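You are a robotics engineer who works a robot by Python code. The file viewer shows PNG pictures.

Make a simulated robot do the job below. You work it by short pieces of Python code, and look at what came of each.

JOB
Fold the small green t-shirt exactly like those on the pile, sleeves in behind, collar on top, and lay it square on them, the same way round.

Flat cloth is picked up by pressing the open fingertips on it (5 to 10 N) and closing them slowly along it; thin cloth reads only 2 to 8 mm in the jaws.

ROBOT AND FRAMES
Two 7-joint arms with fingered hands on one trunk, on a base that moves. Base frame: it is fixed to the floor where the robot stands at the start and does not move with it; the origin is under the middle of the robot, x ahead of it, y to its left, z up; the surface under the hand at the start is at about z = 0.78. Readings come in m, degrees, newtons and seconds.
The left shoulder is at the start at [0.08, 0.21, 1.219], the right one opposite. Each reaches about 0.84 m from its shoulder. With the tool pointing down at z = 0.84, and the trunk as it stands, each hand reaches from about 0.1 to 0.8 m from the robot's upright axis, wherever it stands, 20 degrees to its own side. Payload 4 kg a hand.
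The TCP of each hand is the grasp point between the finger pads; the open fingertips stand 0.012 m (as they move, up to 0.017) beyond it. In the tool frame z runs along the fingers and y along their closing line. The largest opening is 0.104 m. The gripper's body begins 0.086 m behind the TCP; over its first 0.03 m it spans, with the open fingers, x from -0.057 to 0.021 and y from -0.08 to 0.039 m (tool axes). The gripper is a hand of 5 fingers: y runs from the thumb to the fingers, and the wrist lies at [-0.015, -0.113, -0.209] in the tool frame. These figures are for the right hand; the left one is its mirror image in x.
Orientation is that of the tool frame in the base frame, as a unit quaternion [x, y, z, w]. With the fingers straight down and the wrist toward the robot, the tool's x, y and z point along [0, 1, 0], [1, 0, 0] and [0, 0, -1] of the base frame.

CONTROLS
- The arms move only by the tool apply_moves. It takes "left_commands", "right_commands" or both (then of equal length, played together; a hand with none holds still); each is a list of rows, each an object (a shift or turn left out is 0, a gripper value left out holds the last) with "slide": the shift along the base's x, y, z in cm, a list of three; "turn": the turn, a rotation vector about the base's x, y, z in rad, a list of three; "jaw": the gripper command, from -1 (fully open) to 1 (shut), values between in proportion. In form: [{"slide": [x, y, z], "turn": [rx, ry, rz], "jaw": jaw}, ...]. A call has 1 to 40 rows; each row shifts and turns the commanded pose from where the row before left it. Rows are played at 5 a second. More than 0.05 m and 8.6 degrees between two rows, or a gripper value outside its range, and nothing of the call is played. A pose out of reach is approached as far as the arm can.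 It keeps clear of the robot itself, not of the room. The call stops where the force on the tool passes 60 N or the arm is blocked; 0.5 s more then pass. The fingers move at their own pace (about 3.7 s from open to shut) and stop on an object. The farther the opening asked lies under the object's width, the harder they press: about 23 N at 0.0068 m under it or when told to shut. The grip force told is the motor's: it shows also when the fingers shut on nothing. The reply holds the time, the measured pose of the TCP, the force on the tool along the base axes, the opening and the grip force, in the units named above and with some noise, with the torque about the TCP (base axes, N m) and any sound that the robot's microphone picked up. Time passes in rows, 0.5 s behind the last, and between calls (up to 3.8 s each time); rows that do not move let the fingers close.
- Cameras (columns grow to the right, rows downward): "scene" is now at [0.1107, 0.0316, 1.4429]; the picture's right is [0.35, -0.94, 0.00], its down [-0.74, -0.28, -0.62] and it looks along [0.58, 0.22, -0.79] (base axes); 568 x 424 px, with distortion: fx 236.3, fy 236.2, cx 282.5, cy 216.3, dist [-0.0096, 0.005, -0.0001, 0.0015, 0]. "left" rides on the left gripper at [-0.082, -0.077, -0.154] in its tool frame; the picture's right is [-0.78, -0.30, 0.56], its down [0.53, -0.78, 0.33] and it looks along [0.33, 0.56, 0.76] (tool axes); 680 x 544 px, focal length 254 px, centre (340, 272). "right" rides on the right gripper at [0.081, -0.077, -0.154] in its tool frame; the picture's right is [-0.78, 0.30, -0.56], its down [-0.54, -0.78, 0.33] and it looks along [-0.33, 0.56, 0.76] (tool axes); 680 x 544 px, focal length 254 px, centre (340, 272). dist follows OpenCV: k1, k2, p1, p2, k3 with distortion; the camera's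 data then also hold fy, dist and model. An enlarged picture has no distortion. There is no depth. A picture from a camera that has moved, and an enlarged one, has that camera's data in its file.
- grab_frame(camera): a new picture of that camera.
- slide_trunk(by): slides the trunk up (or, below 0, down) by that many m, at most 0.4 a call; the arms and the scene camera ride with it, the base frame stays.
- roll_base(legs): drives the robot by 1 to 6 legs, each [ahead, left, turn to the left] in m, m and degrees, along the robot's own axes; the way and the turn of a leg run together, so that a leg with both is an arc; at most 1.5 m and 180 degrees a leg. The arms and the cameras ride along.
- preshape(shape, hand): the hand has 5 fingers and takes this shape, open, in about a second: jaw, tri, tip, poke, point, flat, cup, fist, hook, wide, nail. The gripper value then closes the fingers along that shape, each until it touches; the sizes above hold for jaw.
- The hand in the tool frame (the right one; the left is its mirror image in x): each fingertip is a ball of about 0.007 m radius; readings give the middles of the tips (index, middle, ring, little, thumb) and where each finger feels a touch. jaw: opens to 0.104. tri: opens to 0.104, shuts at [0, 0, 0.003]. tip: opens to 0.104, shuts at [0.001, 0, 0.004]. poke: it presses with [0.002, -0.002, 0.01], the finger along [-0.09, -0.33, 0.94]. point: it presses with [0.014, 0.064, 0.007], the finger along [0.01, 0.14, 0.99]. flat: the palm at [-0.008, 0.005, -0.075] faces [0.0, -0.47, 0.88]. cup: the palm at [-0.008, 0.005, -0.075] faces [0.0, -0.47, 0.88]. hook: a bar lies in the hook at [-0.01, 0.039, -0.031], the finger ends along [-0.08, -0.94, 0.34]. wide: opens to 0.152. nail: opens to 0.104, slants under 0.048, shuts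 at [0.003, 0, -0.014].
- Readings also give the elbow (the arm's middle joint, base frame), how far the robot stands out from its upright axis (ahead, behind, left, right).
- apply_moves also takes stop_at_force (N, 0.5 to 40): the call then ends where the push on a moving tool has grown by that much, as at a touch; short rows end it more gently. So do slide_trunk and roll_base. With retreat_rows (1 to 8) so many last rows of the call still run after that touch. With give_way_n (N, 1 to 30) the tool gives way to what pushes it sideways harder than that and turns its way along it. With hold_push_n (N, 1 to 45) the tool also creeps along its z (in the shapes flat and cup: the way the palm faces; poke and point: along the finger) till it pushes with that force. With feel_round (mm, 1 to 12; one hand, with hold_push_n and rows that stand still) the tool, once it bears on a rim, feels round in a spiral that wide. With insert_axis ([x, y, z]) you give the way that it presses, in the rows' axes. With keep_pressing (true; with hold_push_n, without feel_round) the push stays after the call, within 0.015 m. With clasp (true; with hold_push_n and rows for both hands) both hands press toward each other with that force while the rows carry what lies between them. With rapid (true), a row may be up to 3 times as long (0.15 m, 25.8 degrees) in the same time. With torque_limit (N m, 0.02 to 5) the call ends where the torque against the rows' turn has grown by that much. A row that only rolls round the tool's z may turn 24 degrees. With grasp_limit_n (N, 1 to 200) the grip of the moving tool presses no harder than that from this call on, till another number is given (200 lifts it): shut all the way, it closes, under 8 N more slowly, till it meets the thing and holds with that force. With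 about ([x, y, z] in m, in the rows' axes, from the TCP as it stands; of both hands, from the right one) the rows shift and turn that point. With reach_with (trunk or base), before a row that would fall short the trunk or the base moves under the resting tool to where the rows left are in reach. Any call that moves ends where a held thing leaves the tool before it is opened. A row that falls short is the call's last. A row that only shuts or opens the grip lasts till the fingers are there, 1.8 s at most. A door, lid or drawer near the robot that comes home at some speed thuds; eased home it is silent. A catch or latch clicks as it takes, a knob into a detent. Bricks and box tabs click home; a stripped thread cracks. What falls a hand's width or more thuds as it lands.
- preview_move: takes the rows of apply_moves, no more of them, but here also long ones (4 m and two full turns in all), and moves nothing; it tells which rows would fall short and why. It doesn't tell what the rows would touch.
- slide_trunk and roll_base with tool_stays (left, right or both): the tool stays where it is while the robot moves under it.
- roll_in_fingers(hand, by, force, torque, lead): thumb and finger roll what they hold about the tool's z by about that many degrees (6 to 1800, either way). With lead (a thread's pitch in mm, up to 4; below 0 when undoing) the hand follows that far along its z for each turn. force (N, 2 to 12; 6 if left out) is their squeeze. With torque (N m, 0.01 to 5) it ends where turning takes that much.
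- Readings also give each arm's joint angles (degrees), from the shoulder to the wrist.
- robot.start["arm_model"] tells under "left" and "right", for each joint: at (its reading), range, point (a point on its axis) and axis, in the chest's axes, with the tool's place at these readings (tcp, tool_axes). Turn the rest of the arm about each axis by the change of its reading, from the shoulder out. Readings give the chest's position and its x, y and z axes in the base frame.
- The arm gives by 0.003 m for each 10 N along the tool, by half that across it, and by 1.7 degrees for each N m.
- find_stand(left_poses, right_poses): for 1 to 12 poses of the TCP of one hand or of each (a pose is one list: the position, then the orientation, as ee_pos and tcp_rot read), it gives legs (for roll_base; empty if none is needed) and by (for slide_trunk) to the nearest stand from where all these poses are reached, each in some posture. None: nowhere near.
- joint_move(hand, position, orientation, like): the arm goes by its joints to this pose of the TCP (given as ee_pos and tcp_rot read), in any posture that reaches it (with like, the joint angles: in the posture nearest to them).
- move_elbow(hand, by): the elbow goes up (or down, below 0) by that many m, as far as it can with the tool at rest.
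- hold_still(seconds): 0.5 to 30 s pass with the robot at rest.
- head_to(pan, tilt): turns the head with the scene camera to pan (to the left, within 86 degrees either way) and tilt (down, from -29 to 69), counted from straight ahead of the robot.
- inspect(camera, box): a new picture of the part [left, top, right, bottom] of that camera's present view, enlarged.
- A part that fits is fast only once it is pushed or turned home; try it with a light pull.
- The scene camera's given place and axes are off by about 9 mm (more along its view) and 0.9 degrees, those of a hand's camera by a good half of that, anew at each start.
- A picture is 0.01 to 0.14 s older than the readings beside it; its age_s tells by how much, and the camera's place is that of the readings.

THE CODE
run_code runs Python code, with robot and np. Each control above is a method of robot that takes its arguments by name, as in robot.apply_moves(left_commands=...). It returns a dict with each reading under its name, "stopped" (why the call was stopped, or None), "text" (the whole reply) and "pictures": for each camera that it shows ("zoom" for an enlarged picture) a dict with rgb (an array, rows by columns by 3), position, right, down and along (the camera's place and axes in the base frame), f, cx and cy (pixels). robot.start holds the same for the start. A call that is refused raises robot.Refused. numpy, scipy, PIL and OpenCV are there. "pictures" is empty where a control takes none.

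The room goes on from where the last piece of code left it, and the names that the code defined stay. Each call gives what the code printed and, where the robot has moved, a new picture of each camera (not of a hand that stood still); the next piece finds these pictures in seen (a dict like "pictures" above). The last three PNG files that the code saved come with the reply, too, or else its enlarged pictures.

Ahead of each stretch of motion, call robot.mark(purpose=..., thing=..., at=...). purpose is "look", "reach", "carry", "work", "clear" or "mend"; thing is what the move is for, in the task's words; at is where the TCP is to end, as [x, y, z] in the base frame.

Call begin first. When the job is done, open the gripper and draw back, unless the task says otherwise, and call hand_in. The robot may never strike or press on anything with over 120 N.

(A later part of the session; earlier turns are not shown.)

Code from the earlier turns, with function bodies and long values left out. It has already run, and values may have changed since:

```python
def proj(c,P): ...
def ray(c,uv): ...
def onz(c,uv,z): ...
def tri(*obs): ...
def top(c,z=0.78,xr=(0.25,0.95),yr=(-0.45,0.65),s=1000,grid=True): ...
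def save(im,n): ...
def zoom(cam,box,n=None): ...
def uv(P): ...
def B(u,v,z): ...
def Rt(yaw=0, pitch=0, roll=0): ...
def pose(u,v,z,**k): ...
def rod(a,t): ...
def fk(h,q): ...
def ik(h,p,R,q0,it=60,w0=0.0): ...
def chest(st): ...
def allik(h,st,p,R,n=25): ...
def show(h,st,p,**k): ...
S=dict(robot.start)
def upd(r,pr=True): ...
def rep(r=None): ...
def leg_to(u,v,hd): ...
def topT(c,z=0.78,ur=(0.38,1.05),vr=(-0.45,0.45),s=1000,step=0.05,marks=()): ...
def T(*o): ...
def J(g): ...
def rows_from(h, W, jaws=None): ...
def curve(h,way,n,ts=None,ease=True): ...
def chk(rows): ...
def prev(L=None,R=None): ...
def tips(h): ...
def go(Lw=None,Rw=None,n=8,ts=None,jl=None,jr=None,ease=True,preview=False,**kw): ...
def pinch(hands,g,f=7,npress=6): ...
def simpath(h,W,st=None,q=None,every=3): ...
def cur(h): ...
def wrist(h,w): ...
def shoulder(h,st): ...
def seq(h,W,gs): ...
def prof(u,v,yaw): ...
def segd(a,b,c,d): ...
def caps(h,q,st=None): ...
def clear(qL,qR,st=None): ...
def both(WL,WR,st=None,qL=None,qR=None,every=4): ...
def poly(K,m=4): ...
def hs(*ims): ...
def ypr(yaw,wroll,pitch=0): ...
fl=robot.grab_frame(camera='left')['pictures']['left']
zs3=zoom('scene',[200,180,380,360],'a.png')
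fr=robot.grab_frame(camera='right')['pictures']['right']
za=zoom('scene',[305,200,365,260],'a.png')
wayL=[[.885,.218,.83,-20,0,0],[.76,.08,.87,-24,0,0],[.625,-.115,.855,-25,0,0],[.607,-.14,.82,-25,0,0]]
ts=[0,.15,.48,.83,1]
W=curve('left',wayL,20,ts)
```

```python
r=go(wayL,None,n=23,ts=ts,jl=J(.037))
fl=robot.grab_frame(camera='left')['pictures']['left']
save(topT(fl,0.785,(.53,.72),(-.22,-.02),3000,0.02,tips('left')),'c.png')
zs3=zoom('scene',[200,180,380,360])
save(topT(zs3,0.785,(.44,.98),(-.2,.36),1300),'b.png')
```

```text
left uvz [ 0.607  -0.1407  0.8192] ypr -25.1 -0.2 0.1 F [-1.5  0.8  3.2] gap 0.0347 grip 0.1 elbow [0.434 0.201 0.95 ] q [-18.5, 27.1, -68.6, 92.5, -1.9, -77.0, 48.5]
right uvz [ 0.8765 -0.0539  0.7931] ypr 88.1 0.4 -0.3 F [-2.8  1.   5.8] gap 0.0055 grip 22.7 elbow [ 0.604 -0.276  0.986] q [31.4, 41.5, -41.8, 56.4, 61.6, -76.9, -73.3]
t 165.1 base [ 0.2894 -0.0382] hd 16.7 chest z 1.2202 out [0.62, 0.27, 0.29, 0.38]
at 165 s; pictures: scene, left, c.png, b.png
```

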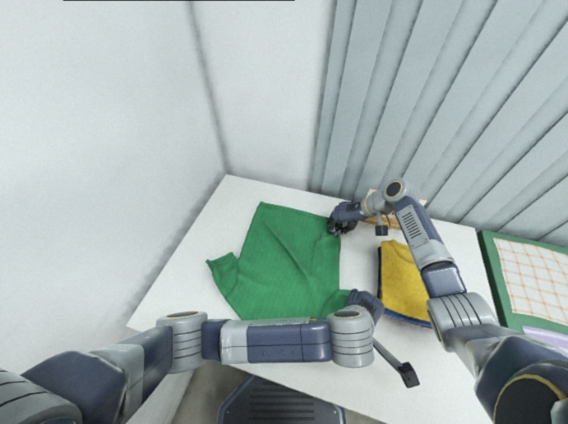

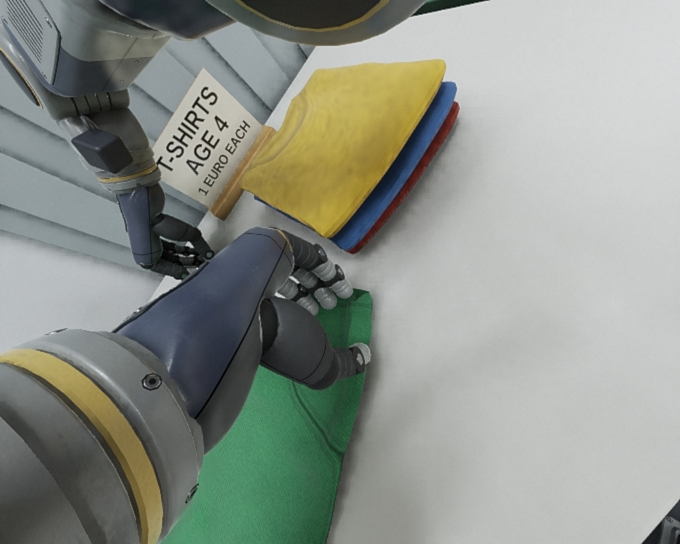

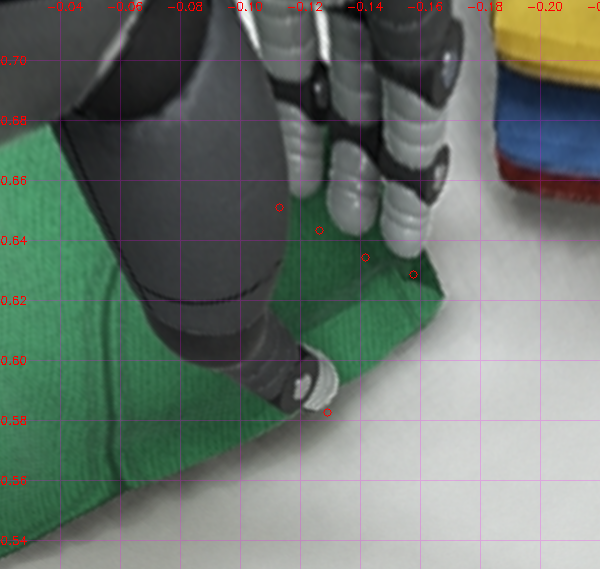

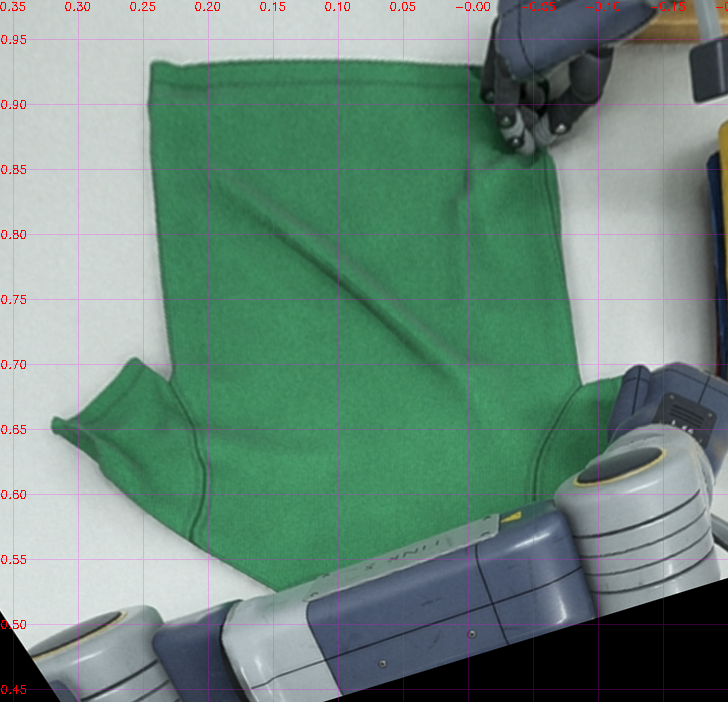

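```python
r=go([[.610,-.137,.7985,-25,0,0]],None,n=3)
r=pinch(('left',),0.036,f=6,npress=4)
za=zoom('left',[280,240,440,380],'a.png')
wayL=[[.609,-.135,.815,-25,0,0],[.61,-.09,.872]+ypr(-25,-8),[.61,-.012,.902]+ypr(-25,-20),[.61,.055,.875]+ypr(-25,-34),[.61,.085,.822]+ypr(-25,-43)]
wayR=[[.886,-.066,.807,88,0,0],[.887,-.045,.832,88,0,0],[.887,-.008,.85,88,0,0],[.887,.022,.835,88,0,0],[.887,.035,.808,88,0,0]]
ts=[0,.2,.4,.6,.8,1]
both(curve('left',wayL,24,ts),curve('right',wayR,24,ts),every=6)
go(wayL,wayR,n=24,ts=ts,preview=True)
Rf=Rt(*wayL[-1][3:]); print([uv(B(*wayL[-1][:3])+Rf.apply(t)).round(3) for t in S['left_fingertips']], uv(B(*wayL[-1][:3])+Rf.apply([0.058,0.02,-0.04])),uv(B(*wayL[-1][:3])+Rf.apply([0.058,-0.068,-0.086])))
```

```text
left uvz [ 0.6103 -0.1363  0.7987] ypr -24.9 0.0 -0.2 F [-1.1  1.6  4.3] gap 0.0347 grip 0.0 elbow [0.422 0.206 0.945] q [-16.1, 24.6, -69.5, 90.4, -3.5, -72.6, 47.7]
right uvz [ 0.8764 -0.054   0.7931] ypr 88.1 0.4 -0.3 F [-2.9  1.2  5.7] gap 0.0055 grip 22.6 elbow [ 0.604 -0.276  0.986] q [31.4, 41.5, -41.8, 56.4, 61.6, -76.9, -73.3]
t 166.1 base [ 0.2894 -0.0382] hd 16.7 chest z 1.2202 out [0.62, 0.27, 0.29, 0.38]
STOPPED: stopped in row 5 (left hand): the held thing left the tool; the commanded pose is now the measured one
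left uvz [ 0.6112 -0.1363  0.7947] ypr -25.1 0.0 -0.2 F [-1.5  1.8  2.6] gap 0.03 grip 0.0 elbow [0.42  0.206 0.944] q [-16.0, 24.2, -69.6, 89.9, -3.8, -71.9, 47.7]
right uvz [ 0.8766 -0.0537  0.7937] ypr 88.1 0.4 -0.2 F [-3.1  0.9  0.6] gap 0.0051 grip 23.3 elbow [ 0.604 -0.276  0.985] q [31.5, 41.4, -41.7, 56.7, 61.6, -77.1, -73.1]
t 168.2 base [ 0.2894 -0.0382] hd 16.7 chest z 1.2201 out [0.62, 0.27, 0.29, 0.38]
5 L [  0.61  -0.14   0.81 -25.01   0.    -0.  ] [-16.  25. -69.  93.  -3. -75.  47.] [0.43 0.2  0.95] 0.000 
   R [ 0.89 -0.07  0.81 88.    0.   -0.  ] [ 32.  44. -41.  55.  62. -79. -73.] [ 0.61 -0.28  0.99] 0.000 (np.float64(0.055), 'cam', 'elbow', 'wall', np.float64(0.204))
11 L [  0.61  -0.05   0.89 -24.37   5.7  -12.35] [ 20.   6. -71. 117.   7. -74.  17.] [0.31 0.21 0.92] 0.000 
   R [ 0.89 -0.03  0.84 88.    0.    0.  ] [ 27.  47. -41.  58.  62. -80. -65.] [ 0.63 -0.27  1.  ] 0.000 (np.float64(0.116), 'cam', 'upper', 'wall', np.float64(0.187))
17 L [  0.61   0.06   0.87 -20.93  14.   -32.34] [ 43. -15. -39. 112.  47. -82. -36.] [0.25 0.11 0.94] 0.000 
   R [ 0.89  0.02  0.83 88.    0.    0.  ] [ 20.  49. -41.  53.  62. -75. -63.] [ 0.64 -0.24  1.01] 0.000 (np.float64(0.177), 'fing', 'cam', 'wall', np.float64(0.18))
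23 L [  0.61   0.08   0.82 -18.83  16.75 -40.2 ] [ 48. -13. -33.  97.  59. -84. -49.] [0.26 0.11 0.93] 0.000 
   R [ 0.89  0.04  0.81 88.    0.    0.  ] [ 17.  48. -41.  48.  62. -71. -65.] [ 0.64 -0.23  1.01] 0.000 (np.float64(0.198), 'fing', 'cam', 'wall', np.float64(0.141))
L (np.float64(2.55), np.float64(4.0))
R (np.float64(1.29), np.float64(0.1))
every row is in reach
[array([0.628, 0.072, 0.83 ]), array([0.636, 0.082, 0.819]), array([0.642, 0.097, 0.811]), array([0.651, 0.113, 0.813]), array([0.589, 0.091, 0.813])] [0.6526 0.1445 0.8212] [0.5729 0.2031 0.8294]
at 168 s; pictures: scene, left, a.png
```

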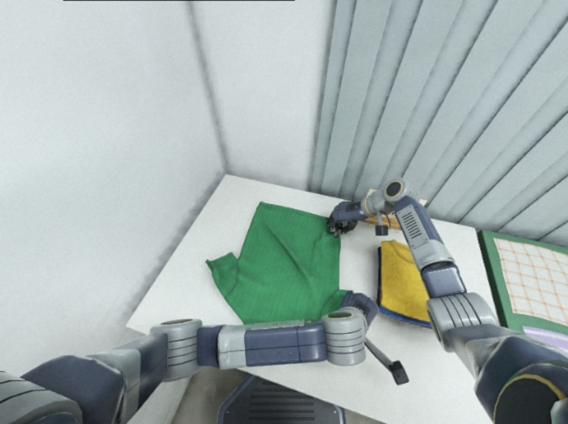

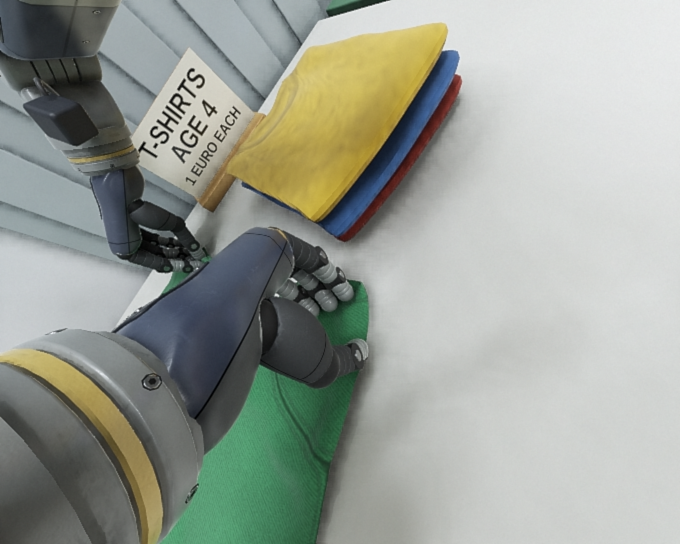

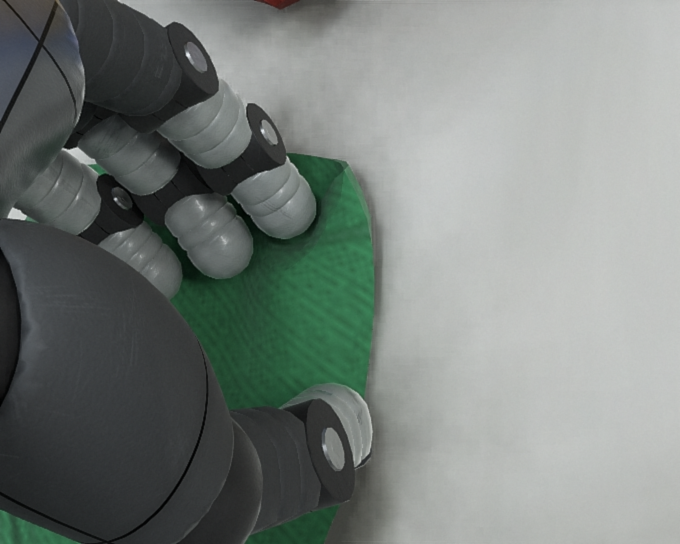

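```python
r=pinch(('left',),0.031,f=7,npress=3)
za=zoom('left',[280,240,440,380],'a.png')
```

```text
left uvz [ 0.6115 -0.1363  0.7925] ypr -24.9 0.4 -0.3 F [-1.6  3.4  8.2] gap 0.0047 grip 23.6 elbow [0.419 0.207 0.943] q [-15.8, 23.9, -69.6, 89.5, -4.3, -71.1, 47.8]
right uvz [ 0.8766 -0.0537  0.7937] ypr 88.1 0.4 -0.2 F [-2.  -0.3  1. ] gap 0.0027 grip 23.2 elbow [ 0.604 -0.276  0.986] q [31.4, 41.5, -41.7, 56.5, 61.6, -77.1, -73.2]
t 171.8 base [ 0.2894 -0.0382] hd 16.7 chest z 1.2202 out [0.62, 0.27, 0.29, 0.38]
at 172 s; pictures: scene, left, a.png
```

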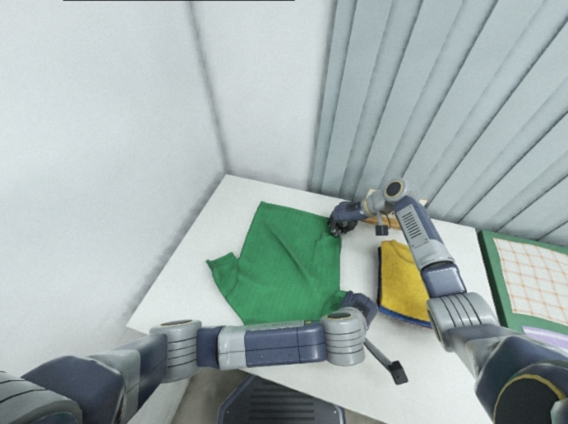

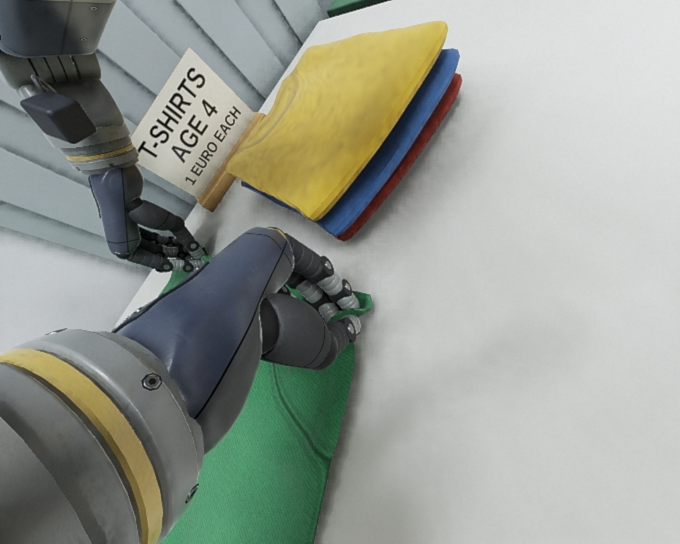

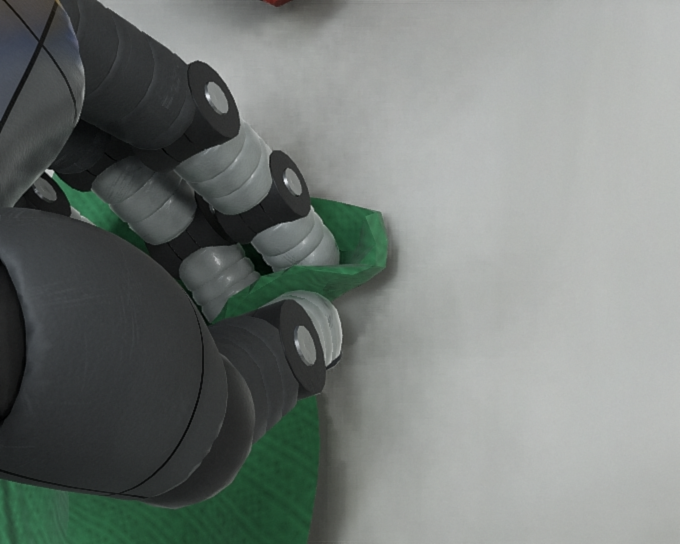

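```python
zb=zoom('right',[290,270,390,350],'b.png')
za=zoom('left',[150,210,240,290],'a.png')
```

```text
at 172 s; pictures: b.png, a.png
```

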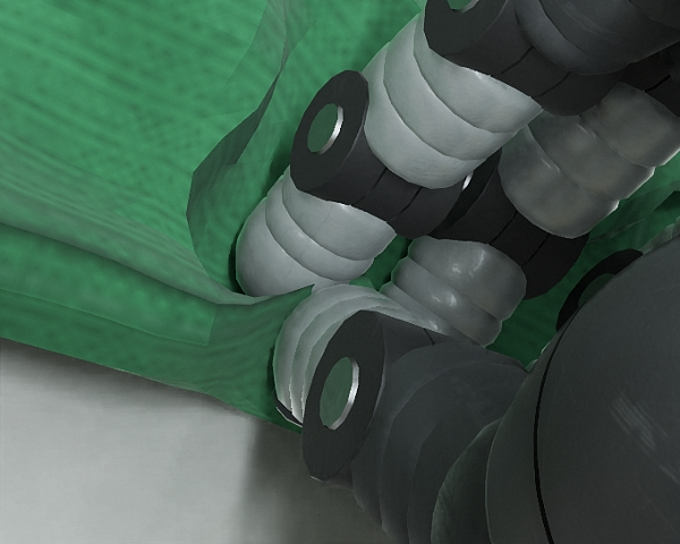

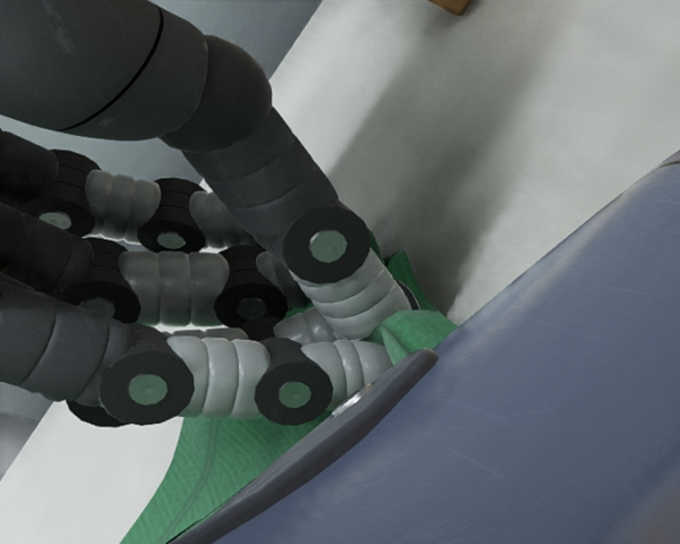

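```python
robot.mark(purpose='work',thing='green t-shirt, fold the right side in',at=B(.61,.085,.822).tolist())
wayR=[[.884,-.063,.807,88,0,0],[.886,-.044,.832,88,0,0],[.886,-.008,.848,88,0,0],[.886,.022,.835,88,0,0],[.886,.037,.808,88,0,0]]
r=go(wayL,wayR,n=22,ts=[0,.17,.38,.59,.8,1],grasp_limit_n=12)
zs3=zoom('scene',[200,180,380,360],'a.png')
save(topT(zs3,0.785,(.44,.98),(-.2,.36),1300),'b.png')
```

```text
left uvz [0.6099 0.0848 0.8195] ypr -19.2 16.4 -40.1 F [-1.6  1.1  4.2] gap 0.0023 grip 12.2 elbow [0.253 0.121 0.931] q [42.3, -12.5, -29.5, 97.3, 59.5, -82.6, -47.9]
right uvz [0.8861 0.0373 0.8073] ypr 88.1 -0.0 -0.2 F [-1.8  1.8  0.8] gap 0.0012 grip 12.2 elbow [ 0.636 -0.23   1.006] q [17.3, 47.3, -40.2, 49.3, 61.3, -71.0, -65.3]
t 177.3 base [ 0.2894 -0.0382] hd 16.7 chest z 1.2205 out [0.66, 0.27, 0.3, 0.35]
at 177 s; pictures: scene, right, left, a.png, b.png
```

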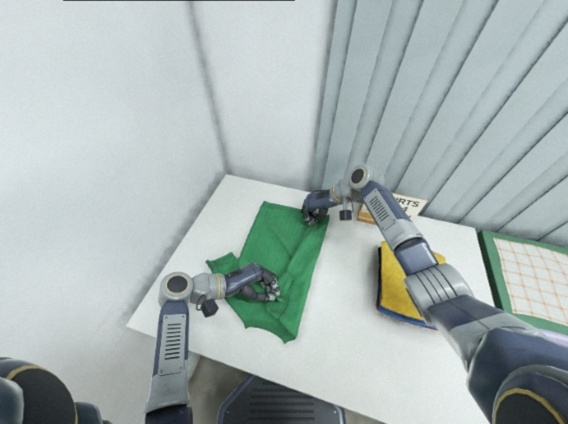

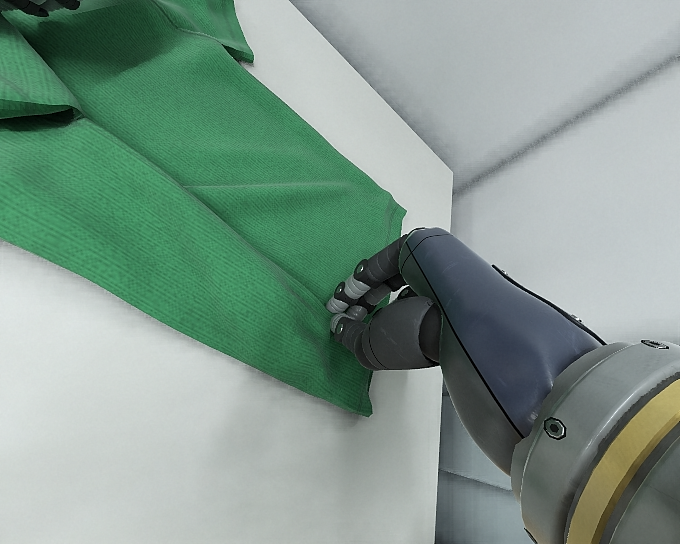

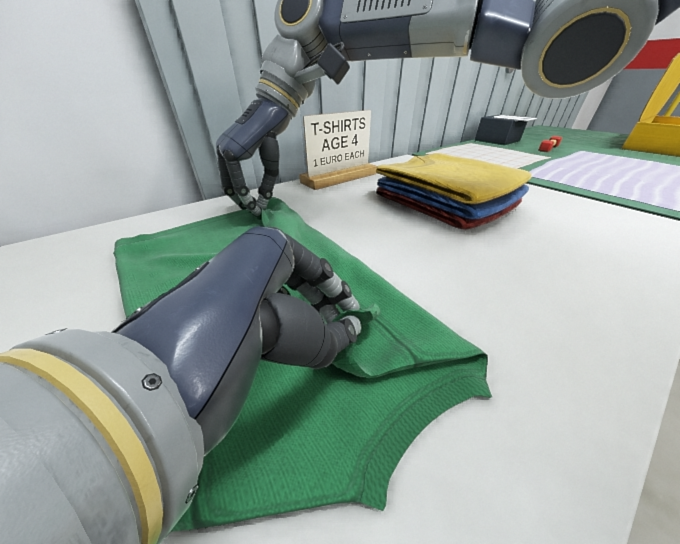

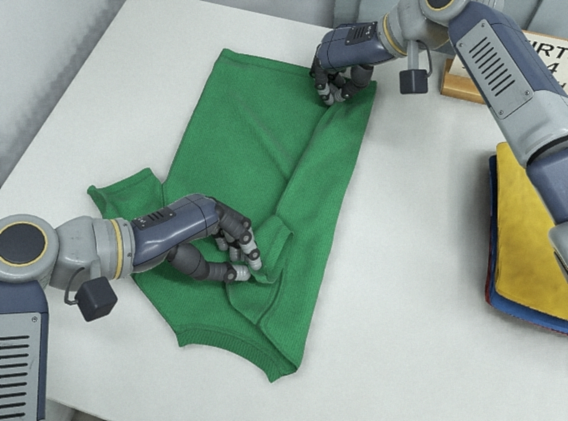

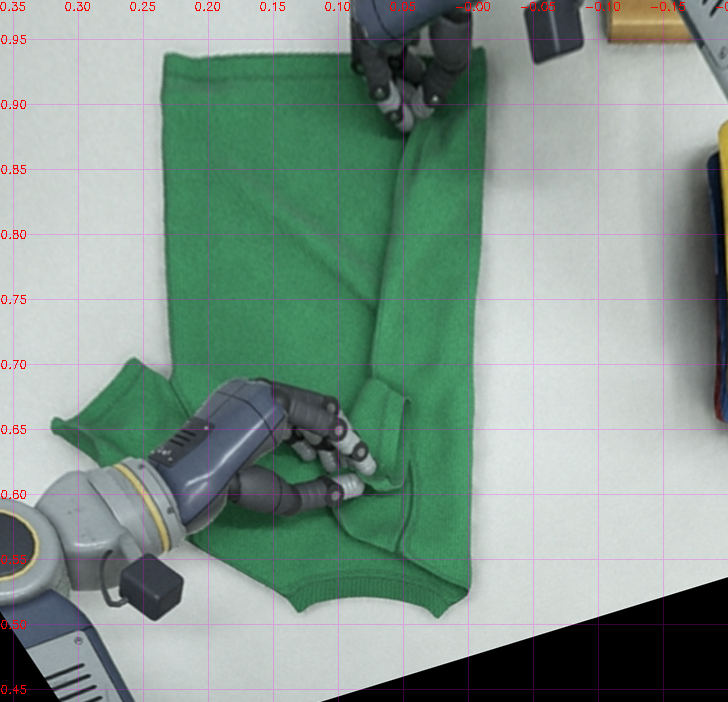

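```python
robot.mark(purpose='work',thing='green t-shirt, set the right fold 9 cm from the middle',at=B(.61,.062,.82).tolist())
wayR=[[.886,.05,.803,88,0,0],[.886,.063,.803,88,0,0],[.886,.068,.822,86,0,0],[.884,.085,.85,80,0,0]]
wayL=[[.61,.035,.87]+ypr(-25,-36),[.61,-.022,.895]+ypr(-25,-30),[.61,.035,.868]+ypr(-25,-42),[.61,.063,.821]+ypr(-25,-50)]
both(curve('left',wayL,20),curve('right',wayR,20),every=10)
Rf=Rt(*wayL[-1][3:]); print([uv(B(*wayL[-1][:3])+Rf.apply(t)).round(3) for t in S['left_fingertips']], uv(B(*wayL[-1][:3])+Rf.apply([0.058,0.02,-0.04])),uv(B(*wayL[-1][:3])+Rf.apply([0.058,-0.068,-0.086])))
r=go(wayL,wayR,n=20,jr=J(.028))
zs3=zoom('scene',[200,180,380,360],'a.png')
save(topT(zs3,0.785,(.44,.98),(-.2,.36),1300),'b.png')
```

```text
9 L [  0.61  -0.02   0.9  -21.99  12.2  -27.62] [ 31. -15. -52. 118.  30. -70. -17.] [0.23 0.13 0.93] 0.000 
   R [ 0.89  0.06  0.8  88.    0.    0.  ] [ 13.  49. -40.  44.  62. -68. -64.] [ 0.64 -0.21  1.01] 0.000 (np.float64(0.117), 'fing', 'cam', 'wall', np.float64(0.232))
19 L [  0.61   0.06   0.82 -16.69  18.89 -47.21] [ 42. -13. -30.  93.  66. -81. -49.] [0.25 0.12 0.93] 0.000 
   R [ 0.88  0.08  0.85 80.    0.    0.  ] [ 13.  50. -41.  54.  56. -69. -47.] [ 0.65 -0.21  1.01] 0.000 (np.float64(0.181), 'fing', 'cam', 'wall', np.float64(0.153))
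[array([0.615, 0.053, 0.826]), array([0.621, 0.065, 0.814]), array([0.624, 0.077, 0.802]), array([0.633, 0.096, 0.8  ]), array([0.605, 0.063, 0.819])] [0.6526 0.122  0.8129] [0.5729 0.1811 0.814 ]
left uvz [0.6102 0.063  0.8214] ypr -16.6 19.1 -47.3 F [-0.8  1.3  4.4] gap 0.0023 grip 12.3 elbow [0.25  0.116 0.933] q [41.8, -13.6, -29.5, 93.3, 65.9, -81.4, -49.3]
right uvz [0.8842 0.0851 0.8507] ypr 79.9 -0.1 0.3 F [ 0.6  1.5 -0.7] gap 0.0277 grip 0.1 elbow [ 0.645 -0.216  1.015] q [13.3, 49.8, -41.7, 55.0, 56.9, -69.0, -46.8]
t 181.8 base [ 0.2894 -0.0382] hd 16.7 chest z 1.2206 out [0.68, 0.27, 0.3, 0.34]
at 182 s; pictures: scene, right, left, a.png, b.png
```

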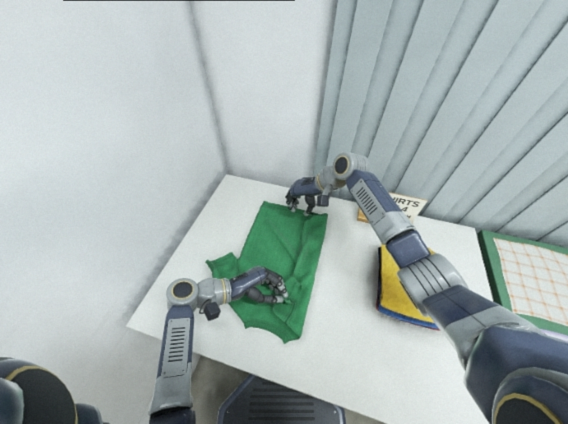

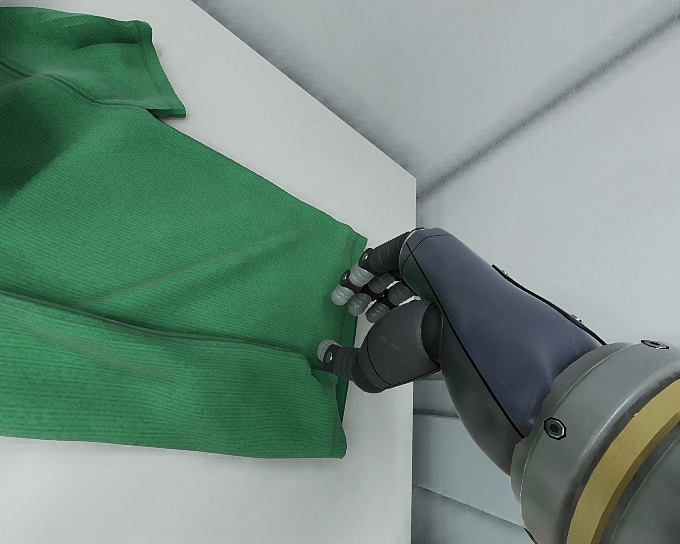

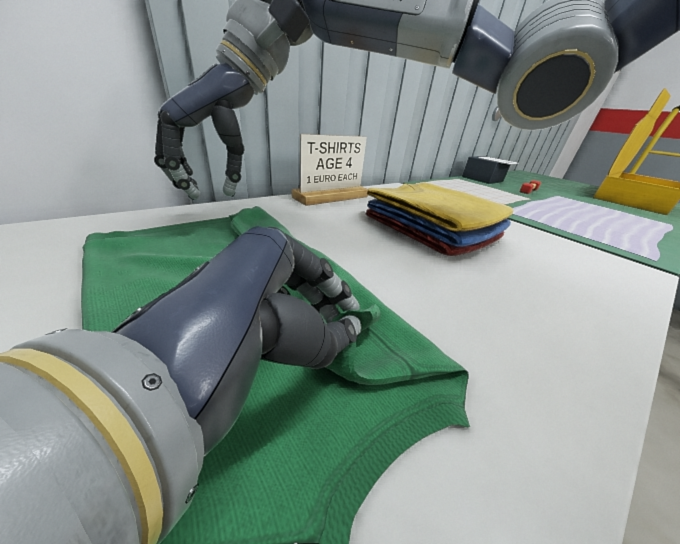

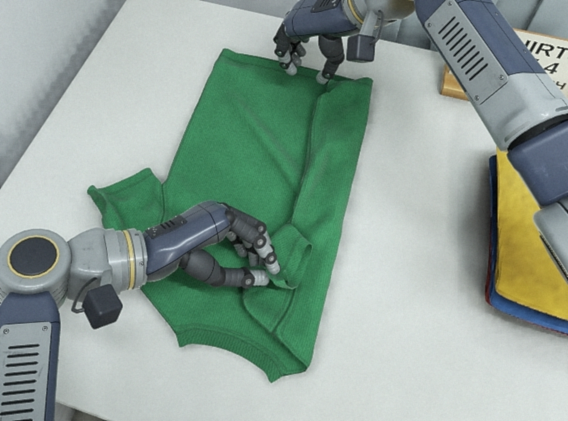

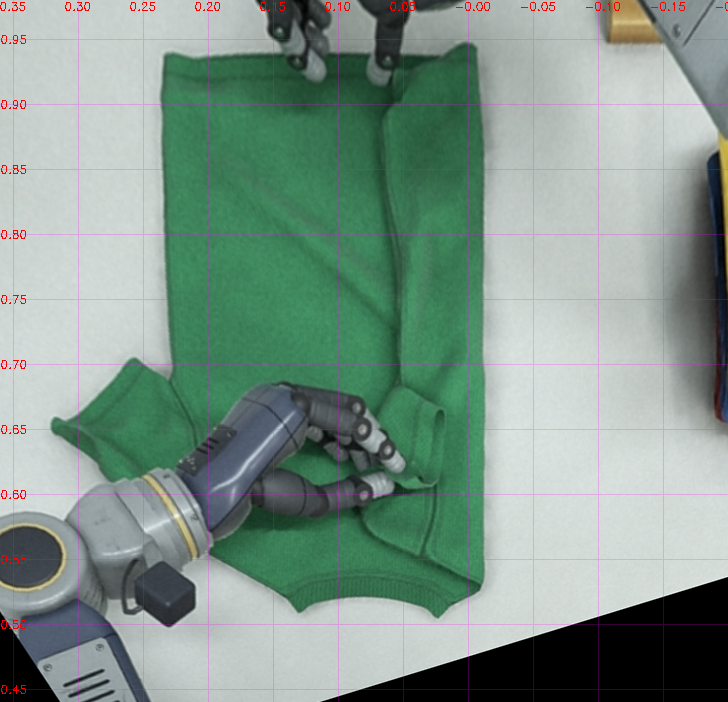

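```python
robot.mark(purpose='reach',thing='green t-shirt, left sleeve and left hem corner',at=B(.645,.29,.795).tolist())
e=cur('left')
wayL=[[.61,.066,.821]+list(e[3:]),[.608,.085,.83]+ypr(-24,-47),[.615,.15,.865]+ypr(-12,-28),[.635,.25,.86]+ypr(8,-5),[.642,.285,.828,15,0,0]]
wayR=[[.884,.10,.852,77,0,0],[.885,.125,.853,73,0,0],[.886,.16,.85,66,0,0],[.888,.205,.838,57,0,0],[.889,.219,.824,55,0,0]]
ts=[0,.17,.3,.52,.8,1]
both(curve('left',wayL,22,ts,False),curve('right',wayR,22,ts,False),every=6)
go(wayL,wayR,n=22,ts=ts,ease=False,preview=True)
```

```text
5 L [  0.61   0.08   0.83 -16.86  17.86 -45.31] [ 42. -12. -28.  95.  64. -84. -47.] [0.25 0.12 0.93] 0.000 
   R [ 0.88  0.12  0.85 73.89  0.    0.  ] [  8.  51. -42.  53.  53. -64. -37.] [ 0.65 -0.2   1.02] 0.000 (np.float64(0.164), 'fing', 'cam', 'wall', np.float64(0.139))
11 L [  0.62   0.16   0.86  -9.47   4.78 -25.38] [ 40.  -8. -29. 115.  39. -86. -26.] [0.27 0.14 0.93] 0.000 
   R [ 0.89  0.16  0.85 65.15  0.    0.  ] [  1.  53. -43.  49.  46. -58. -22.] [ 0.65 -0.17  1.03] 0.000 (np.float64(0.125), 'fing', 'cam', 'wall', np.float64(0.124))
17 L [ 0.64  0.25  0.86  8.78 -0.69 -4.29] [ 37.  -2. -32. 117.  10. -81. -11.] [0.28 0.17 0.92] 0.000 
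   R [ 0.89  0.21  0.84 56.73  0.    0.  ] [ -7.  56. -43.  40.  40. -51.  -9.] [ 0.65 -0.13  1.04] 0.000 (np.float64(0.109), 'fing', 'cam', 'wall', np.float64(0.134))
21 L [ 0.64  0.28  0.83 15.    0.   -0.  ] [ 38.  -4. -32. 112.   3. -72.  -8.] [0.27 0.16 0.92] 0.000 
   R [ 0.89  0.22  0.82 55.    0.    0.  ] [-10.  57. -43.  35.  39. -48.  -7.] [ 0.65 -0.12  1.05] 0.000 (np.float64(0.117), 'fing', 'cam', 'wall', np.float64(0.126))
L (np.float64(1.85), np.float64(5.7))
R (np.float64(0.97), np.float64(1.7))
every row is in reach
at 182 s; pictures: scene
```

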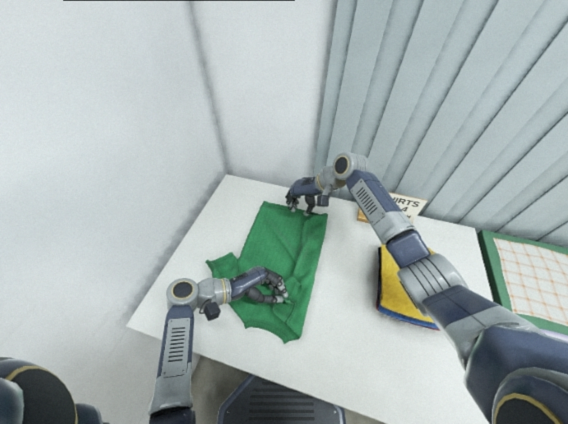

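```python
r=go(wayL,wayR,n=22,ts=ts,ease=False,jl=J(.036),jr=J(.04))
fl=robot.grab_frame(camera='left')['pictures']['left']; fr=robot.grab_frame(camera='right')['pictures']['right']
save(hs(topT(fl,0.786,(.56,.74),(.19,.37),2700,0.02,tips('left')),topT(fr,0.784,(.80,.98),(.12,.30),2700,0.02,tips('right'))),'c.png')
zs3=zoom('scene',[200,180,380,360])
save(topT(zs3,0.785,(.44,.98),(-.2,.36),1300),'b.png')
za=zoom('left',[270,230,450,400],'a.png')
```

```text
left uvz [0.6418 0.2856 0.8274] ypr 15.1 -0.0 0.0 F [-0.8  0.9  2.1] gap 0.0355 grip 0.2 elbow [0.271 0.159 0.923] q [35.4, -4.6, -30.0, 112.6, 2.7, -71.7, -8.1]
right uvz [0.889  0.2178 0.824 ] ypr 55.1 -0.2 -0.3 F [ 2.   2.4 -0.5] gap 0.0378 grip 0.1 elbow [ 0.648 -0.12   1.042] q [-9.7, 56.3, -41.4, 36.2, 37.5, -48.8, -7.3]
t 187.3 base [ 0.2894 -0.0382] hd 16.7 chest z 1.2206 out [0.72, 0.27, 0.3, 0.28]
at 187 s; pictures: scene, right, left, c.png, b.png, a.png
```

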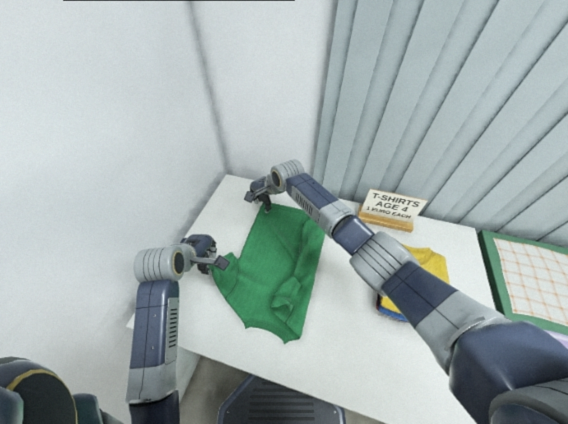

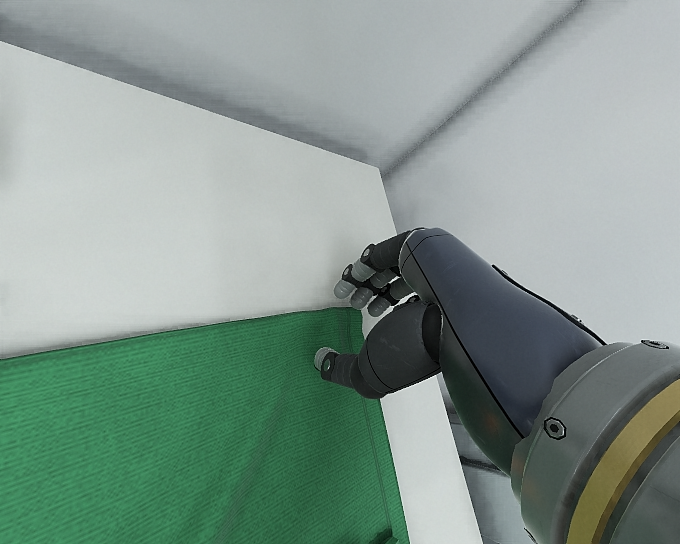

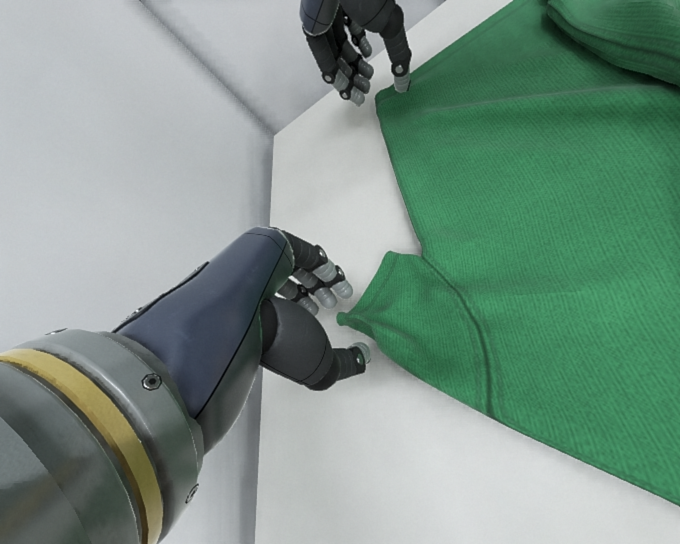

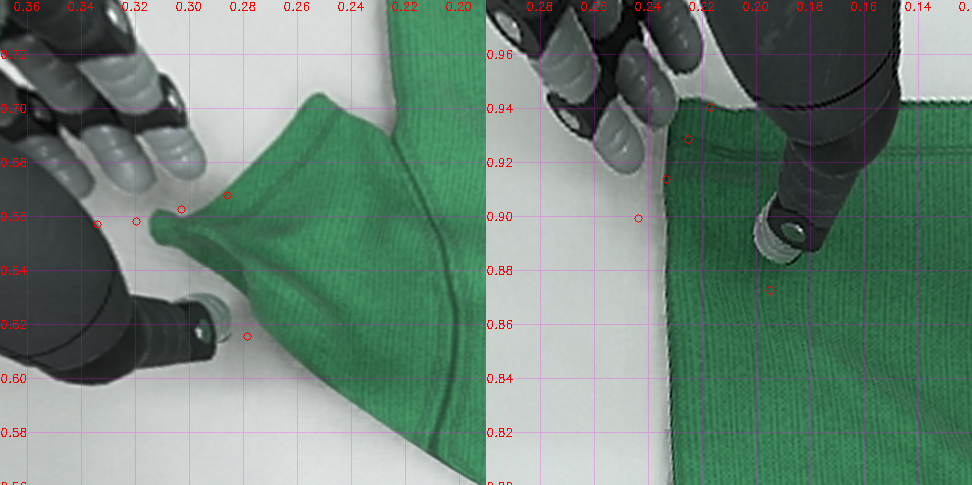

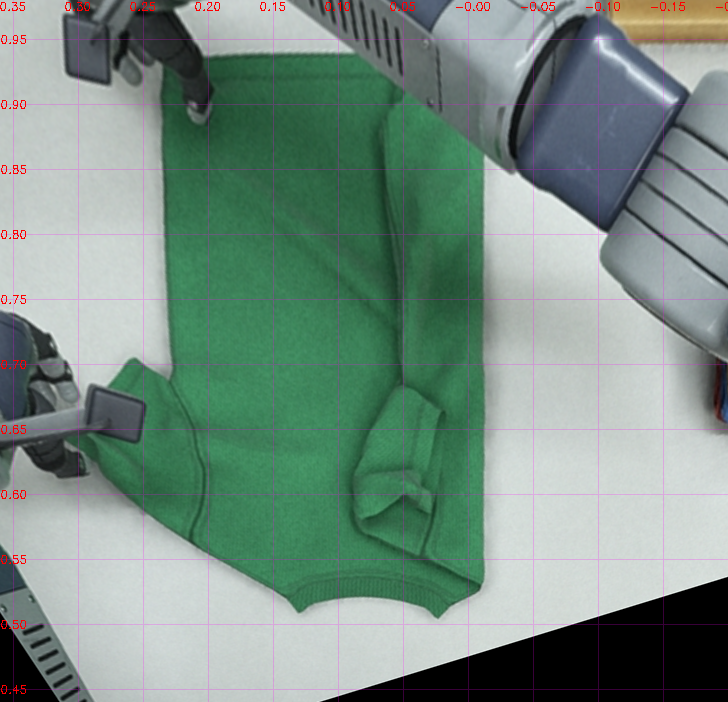

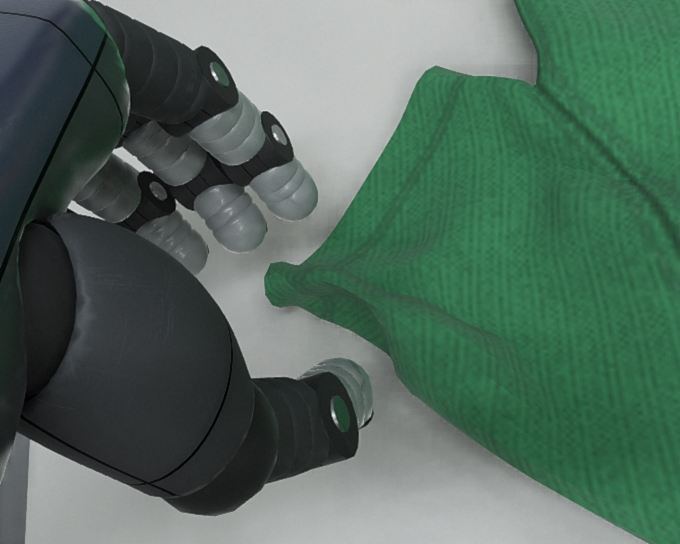

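```python
pL=[.644,.288,.7985,0,0,0]; pR=[.892,.216,.7985,55,0,0]
wayL=[[.639,.302,.813,0,0,0],[.638,.262,.872]+ypr(0,7),[.637,.18,.902]+ypr(0,16),[.636,.118,.876]+ypr(0,26),[.636,.09,.822]+ypr(0,33)]
wayR=[[.893,.224,.806,55,0,0],[.894,.205,.83,55,4,0],[.895,.172,.845,57,10,0],[.896,.137,.833,59,16,0],[.896,.118,.807,60,20,0]]
both(poly([cur('left'),pL]+wayL,2),poly([cur('right'),pR]+wayR,2),every=2)
prev(rows_from('left',[pL]+wayL),rows_from('right',[pR]+wayR))
```

```text
1 L [0.64 0.29 0.8  0.   0.   0.  ] [ 38.  -3. -26. 105.  17. -70. -30.] [0.28 0.16 0.92] 0.000 
   R [ 0.89  0.22  0.8  55.    0.    0.  ] [-12.  56. -40.  29.  40. -44. -11.] [ 0.65 -0.11  1.04] 0.000 (np.float64(0.119), 'fing', 'cam', 'wall', np.float64(0.1))
3 L [0.64 0.3  0.81 0.   0.   0.  ] [ 39.  -1. -25. 107.  19. -74. -32.] [0.28 0.17 0.92] 0.000 
   R [ 0.89  0.22  0.81 55.    0.    0.  ] [-13.  58. -40.  28.  40. -44. -10.] [ 0.65 -0.11  1.05] 0.000 (np.float64(0.124), 'fing', 'cam', 'wall', np.float64(0.086))
5 L [ 0.64  0.26  0.87  0.   -0.    7.  ] [ 32.  -1. -32. 119.   5. -81. -19.] [0.28 0.17 0.92] 0.000 
   R [ 0.89  0.2   0.83 55.    4.    0.  ] [ -5.  53. -41.  43.  37. -47.  -8.] [ 0.64 -0.14  1.03] 0.000 (np.float64(0.098), 'fing', 'cam', 'wall', np.float64(0.149))
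7 L [ 0.64  0.18  0.9   0.   -0.   16.  ] [ 17.   2. -47. 123. -19. -90.   2.] [0.3  0.2  0.92] 0.000 
   R [ 0.9   0.17  0.84 57.   10.    0.  ] [  4.  45. -42.  56.  39. -47. -14.] [ 0.63 -0.18  1.  ] 0.000 (np.float64(0.072), 'fing', 'cam', 'wall', np.float64(0.199))
9 L [ 0.64  0.12  0.88  0.   -0.   26.  ] [  4.   7. -58. 112. -34. -96.  20.] [0.32 0.21 0.92] 0.000 
   R [ 0.9   0.14  0.83 59.   16.    0.  ] [ 12.  38. -42.  61.  46. -42. -28.] [ 0.6  -0.21  0.98] 0.000 (np.float64(0.062), 'fing', 'cam', 'wall', np.float64(0.189))
11 L [ 0.64  0.09  0.82  0.   -0.   33.  ] [ -3.   9. -63.  98. -40. -95.  31.] [0.34 0.21 0.92] 0.000 
   R [ 0.9   0.12  0.81 60.   20.    0.  ] [ 16.  34. -41.  60.  55. -37. -42.] [ 0.58 -0.23  0.96] 0.000 (np.float64(0.061), 'fing', 'cam', 'wall', np.float64(0.19))
L (np.float64(8.73), np.float64(15.1))
R (np.float64(3.7), np.float64(6.3))
every row is in reach
at 187 s; pictures: scene
```

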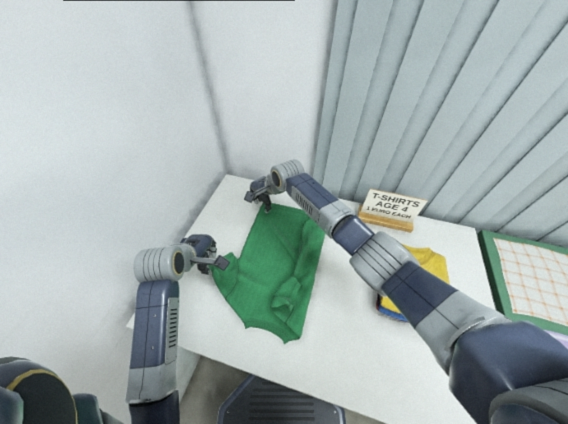

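```python
go([pL],[pR],n=5,jl=J(.038),jr=J(.038))
r=pinch(('left','right'),0.038,f=7,npress=4)
za=zoom('left',[280,250,420,370]); zb=zoom('right',[260,250,400,370]); save(hs(za['rgb'],zb['rgb']),'c.png')
if not r['stopped'] and 0.003<S['left_finger_gap']<0.015 and 0.003<S['right_finger_gap']<0.015:
    robot.mark(purpose='work',thing='green t-shirt, fold the left side in',at=B(.636,.09,.822).tolist())
    wayL=[[.639,.301,.813,0,0,0],[.638,.262,.872]+ypr(-2,4),[.637,.18,.902]+ypr(-5,9),[.636,.118,.876]+ypr(-8,15),[.636,.092,.822]+ypr(-10,20)]
    r=go(wayL,wayR,n=22,ts=[0,.17,.38,.59,.8,1])
    zs3=zoom('scene',[200,180,380,360],'a.png')
    save(topT(zs3,0.785,(.44,.98),(-.2,.36),1300),'b.png')
```

```text
left uvz [0.644  0.2883 0.7987] ypr -0.0 0.2 -0.0 F [-2.3 -0.1  1.8] gap 0.0374 grip 0.0 elbow [0.276 0.162 0.922] q [37.3, -3.3, -25.7, 105.9, 16.6, -70.3, -30.1]
right uvz [0.8925 0.2171 0.7985] ypr 54.7 -0.0 0.1 F [1. 1. 0.] gap 0.0378 grip 0.0 elbow [ 0.644 -0.114  1.04 ] q [-11.3, 56.0, -40.3, 30.6, 39.0, -44.1, -10.0]
t 188.7 base [ 0.2894 -0.0382] hd 16.7 chest z 1.2206 out [0.72, 0.27, 0.31, 0.28]
left uvz [0.6443 0.2876 0.7923] ypr 0.1 0.2 -0.0 F [-2.5  1.8  6.5] gap 0.0101 grip 11.9 elbow [0.276 0.161 0.922] q [37.2, -3.6, -25.5, 104.7, 16.7, -68.8, -30.5]
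right uvz [0.894  0.218  0.7915] ypr 54.8 0.7 0.0 F [-0.4  2.   6.8] gap 0.007 grip 11.8 elbow [ 0.642 -0.111  1.041] q [-12.1, 56.1, -39.6, 28.2, 39.9, -41.8, -11.7]
t 193.6 base [ 0.2894 -0.0382] hd 16.7 chest z 1.2206 out [0.71, 0.27, 0.3, 0.29]
left uvz [0.6363 0.0914 0.8197] ypr -9.5 -3.7 19.9 F [-1.4 -0.7  2.1] gap 0.0039 grip 11.8 elbow [0.285 0.196 0.921] q [4.5, -0.4, -52.4, 107.5, -27.9, -80.5, 12.1]
right uvz [0.8948 0.1166 0.8013] ypr 59.9 19.6 -0.0 F [-0.7  0.9  0.2] gap 0.0066 grip 12.2 elbow [ 0.575 -0.223  0.96 ] q [14.8, 32.6, -38.9, 60.1, 54.4, -37.9, -42.8]
t 199.0 base [ 0.2894 -0.0382] hd 16.7 chest z 1.2206 out [0.68, 0.27, 0.3, 0.33]
at 199 s; pictures: scene, right, left, c.png, a.png, b.png
```

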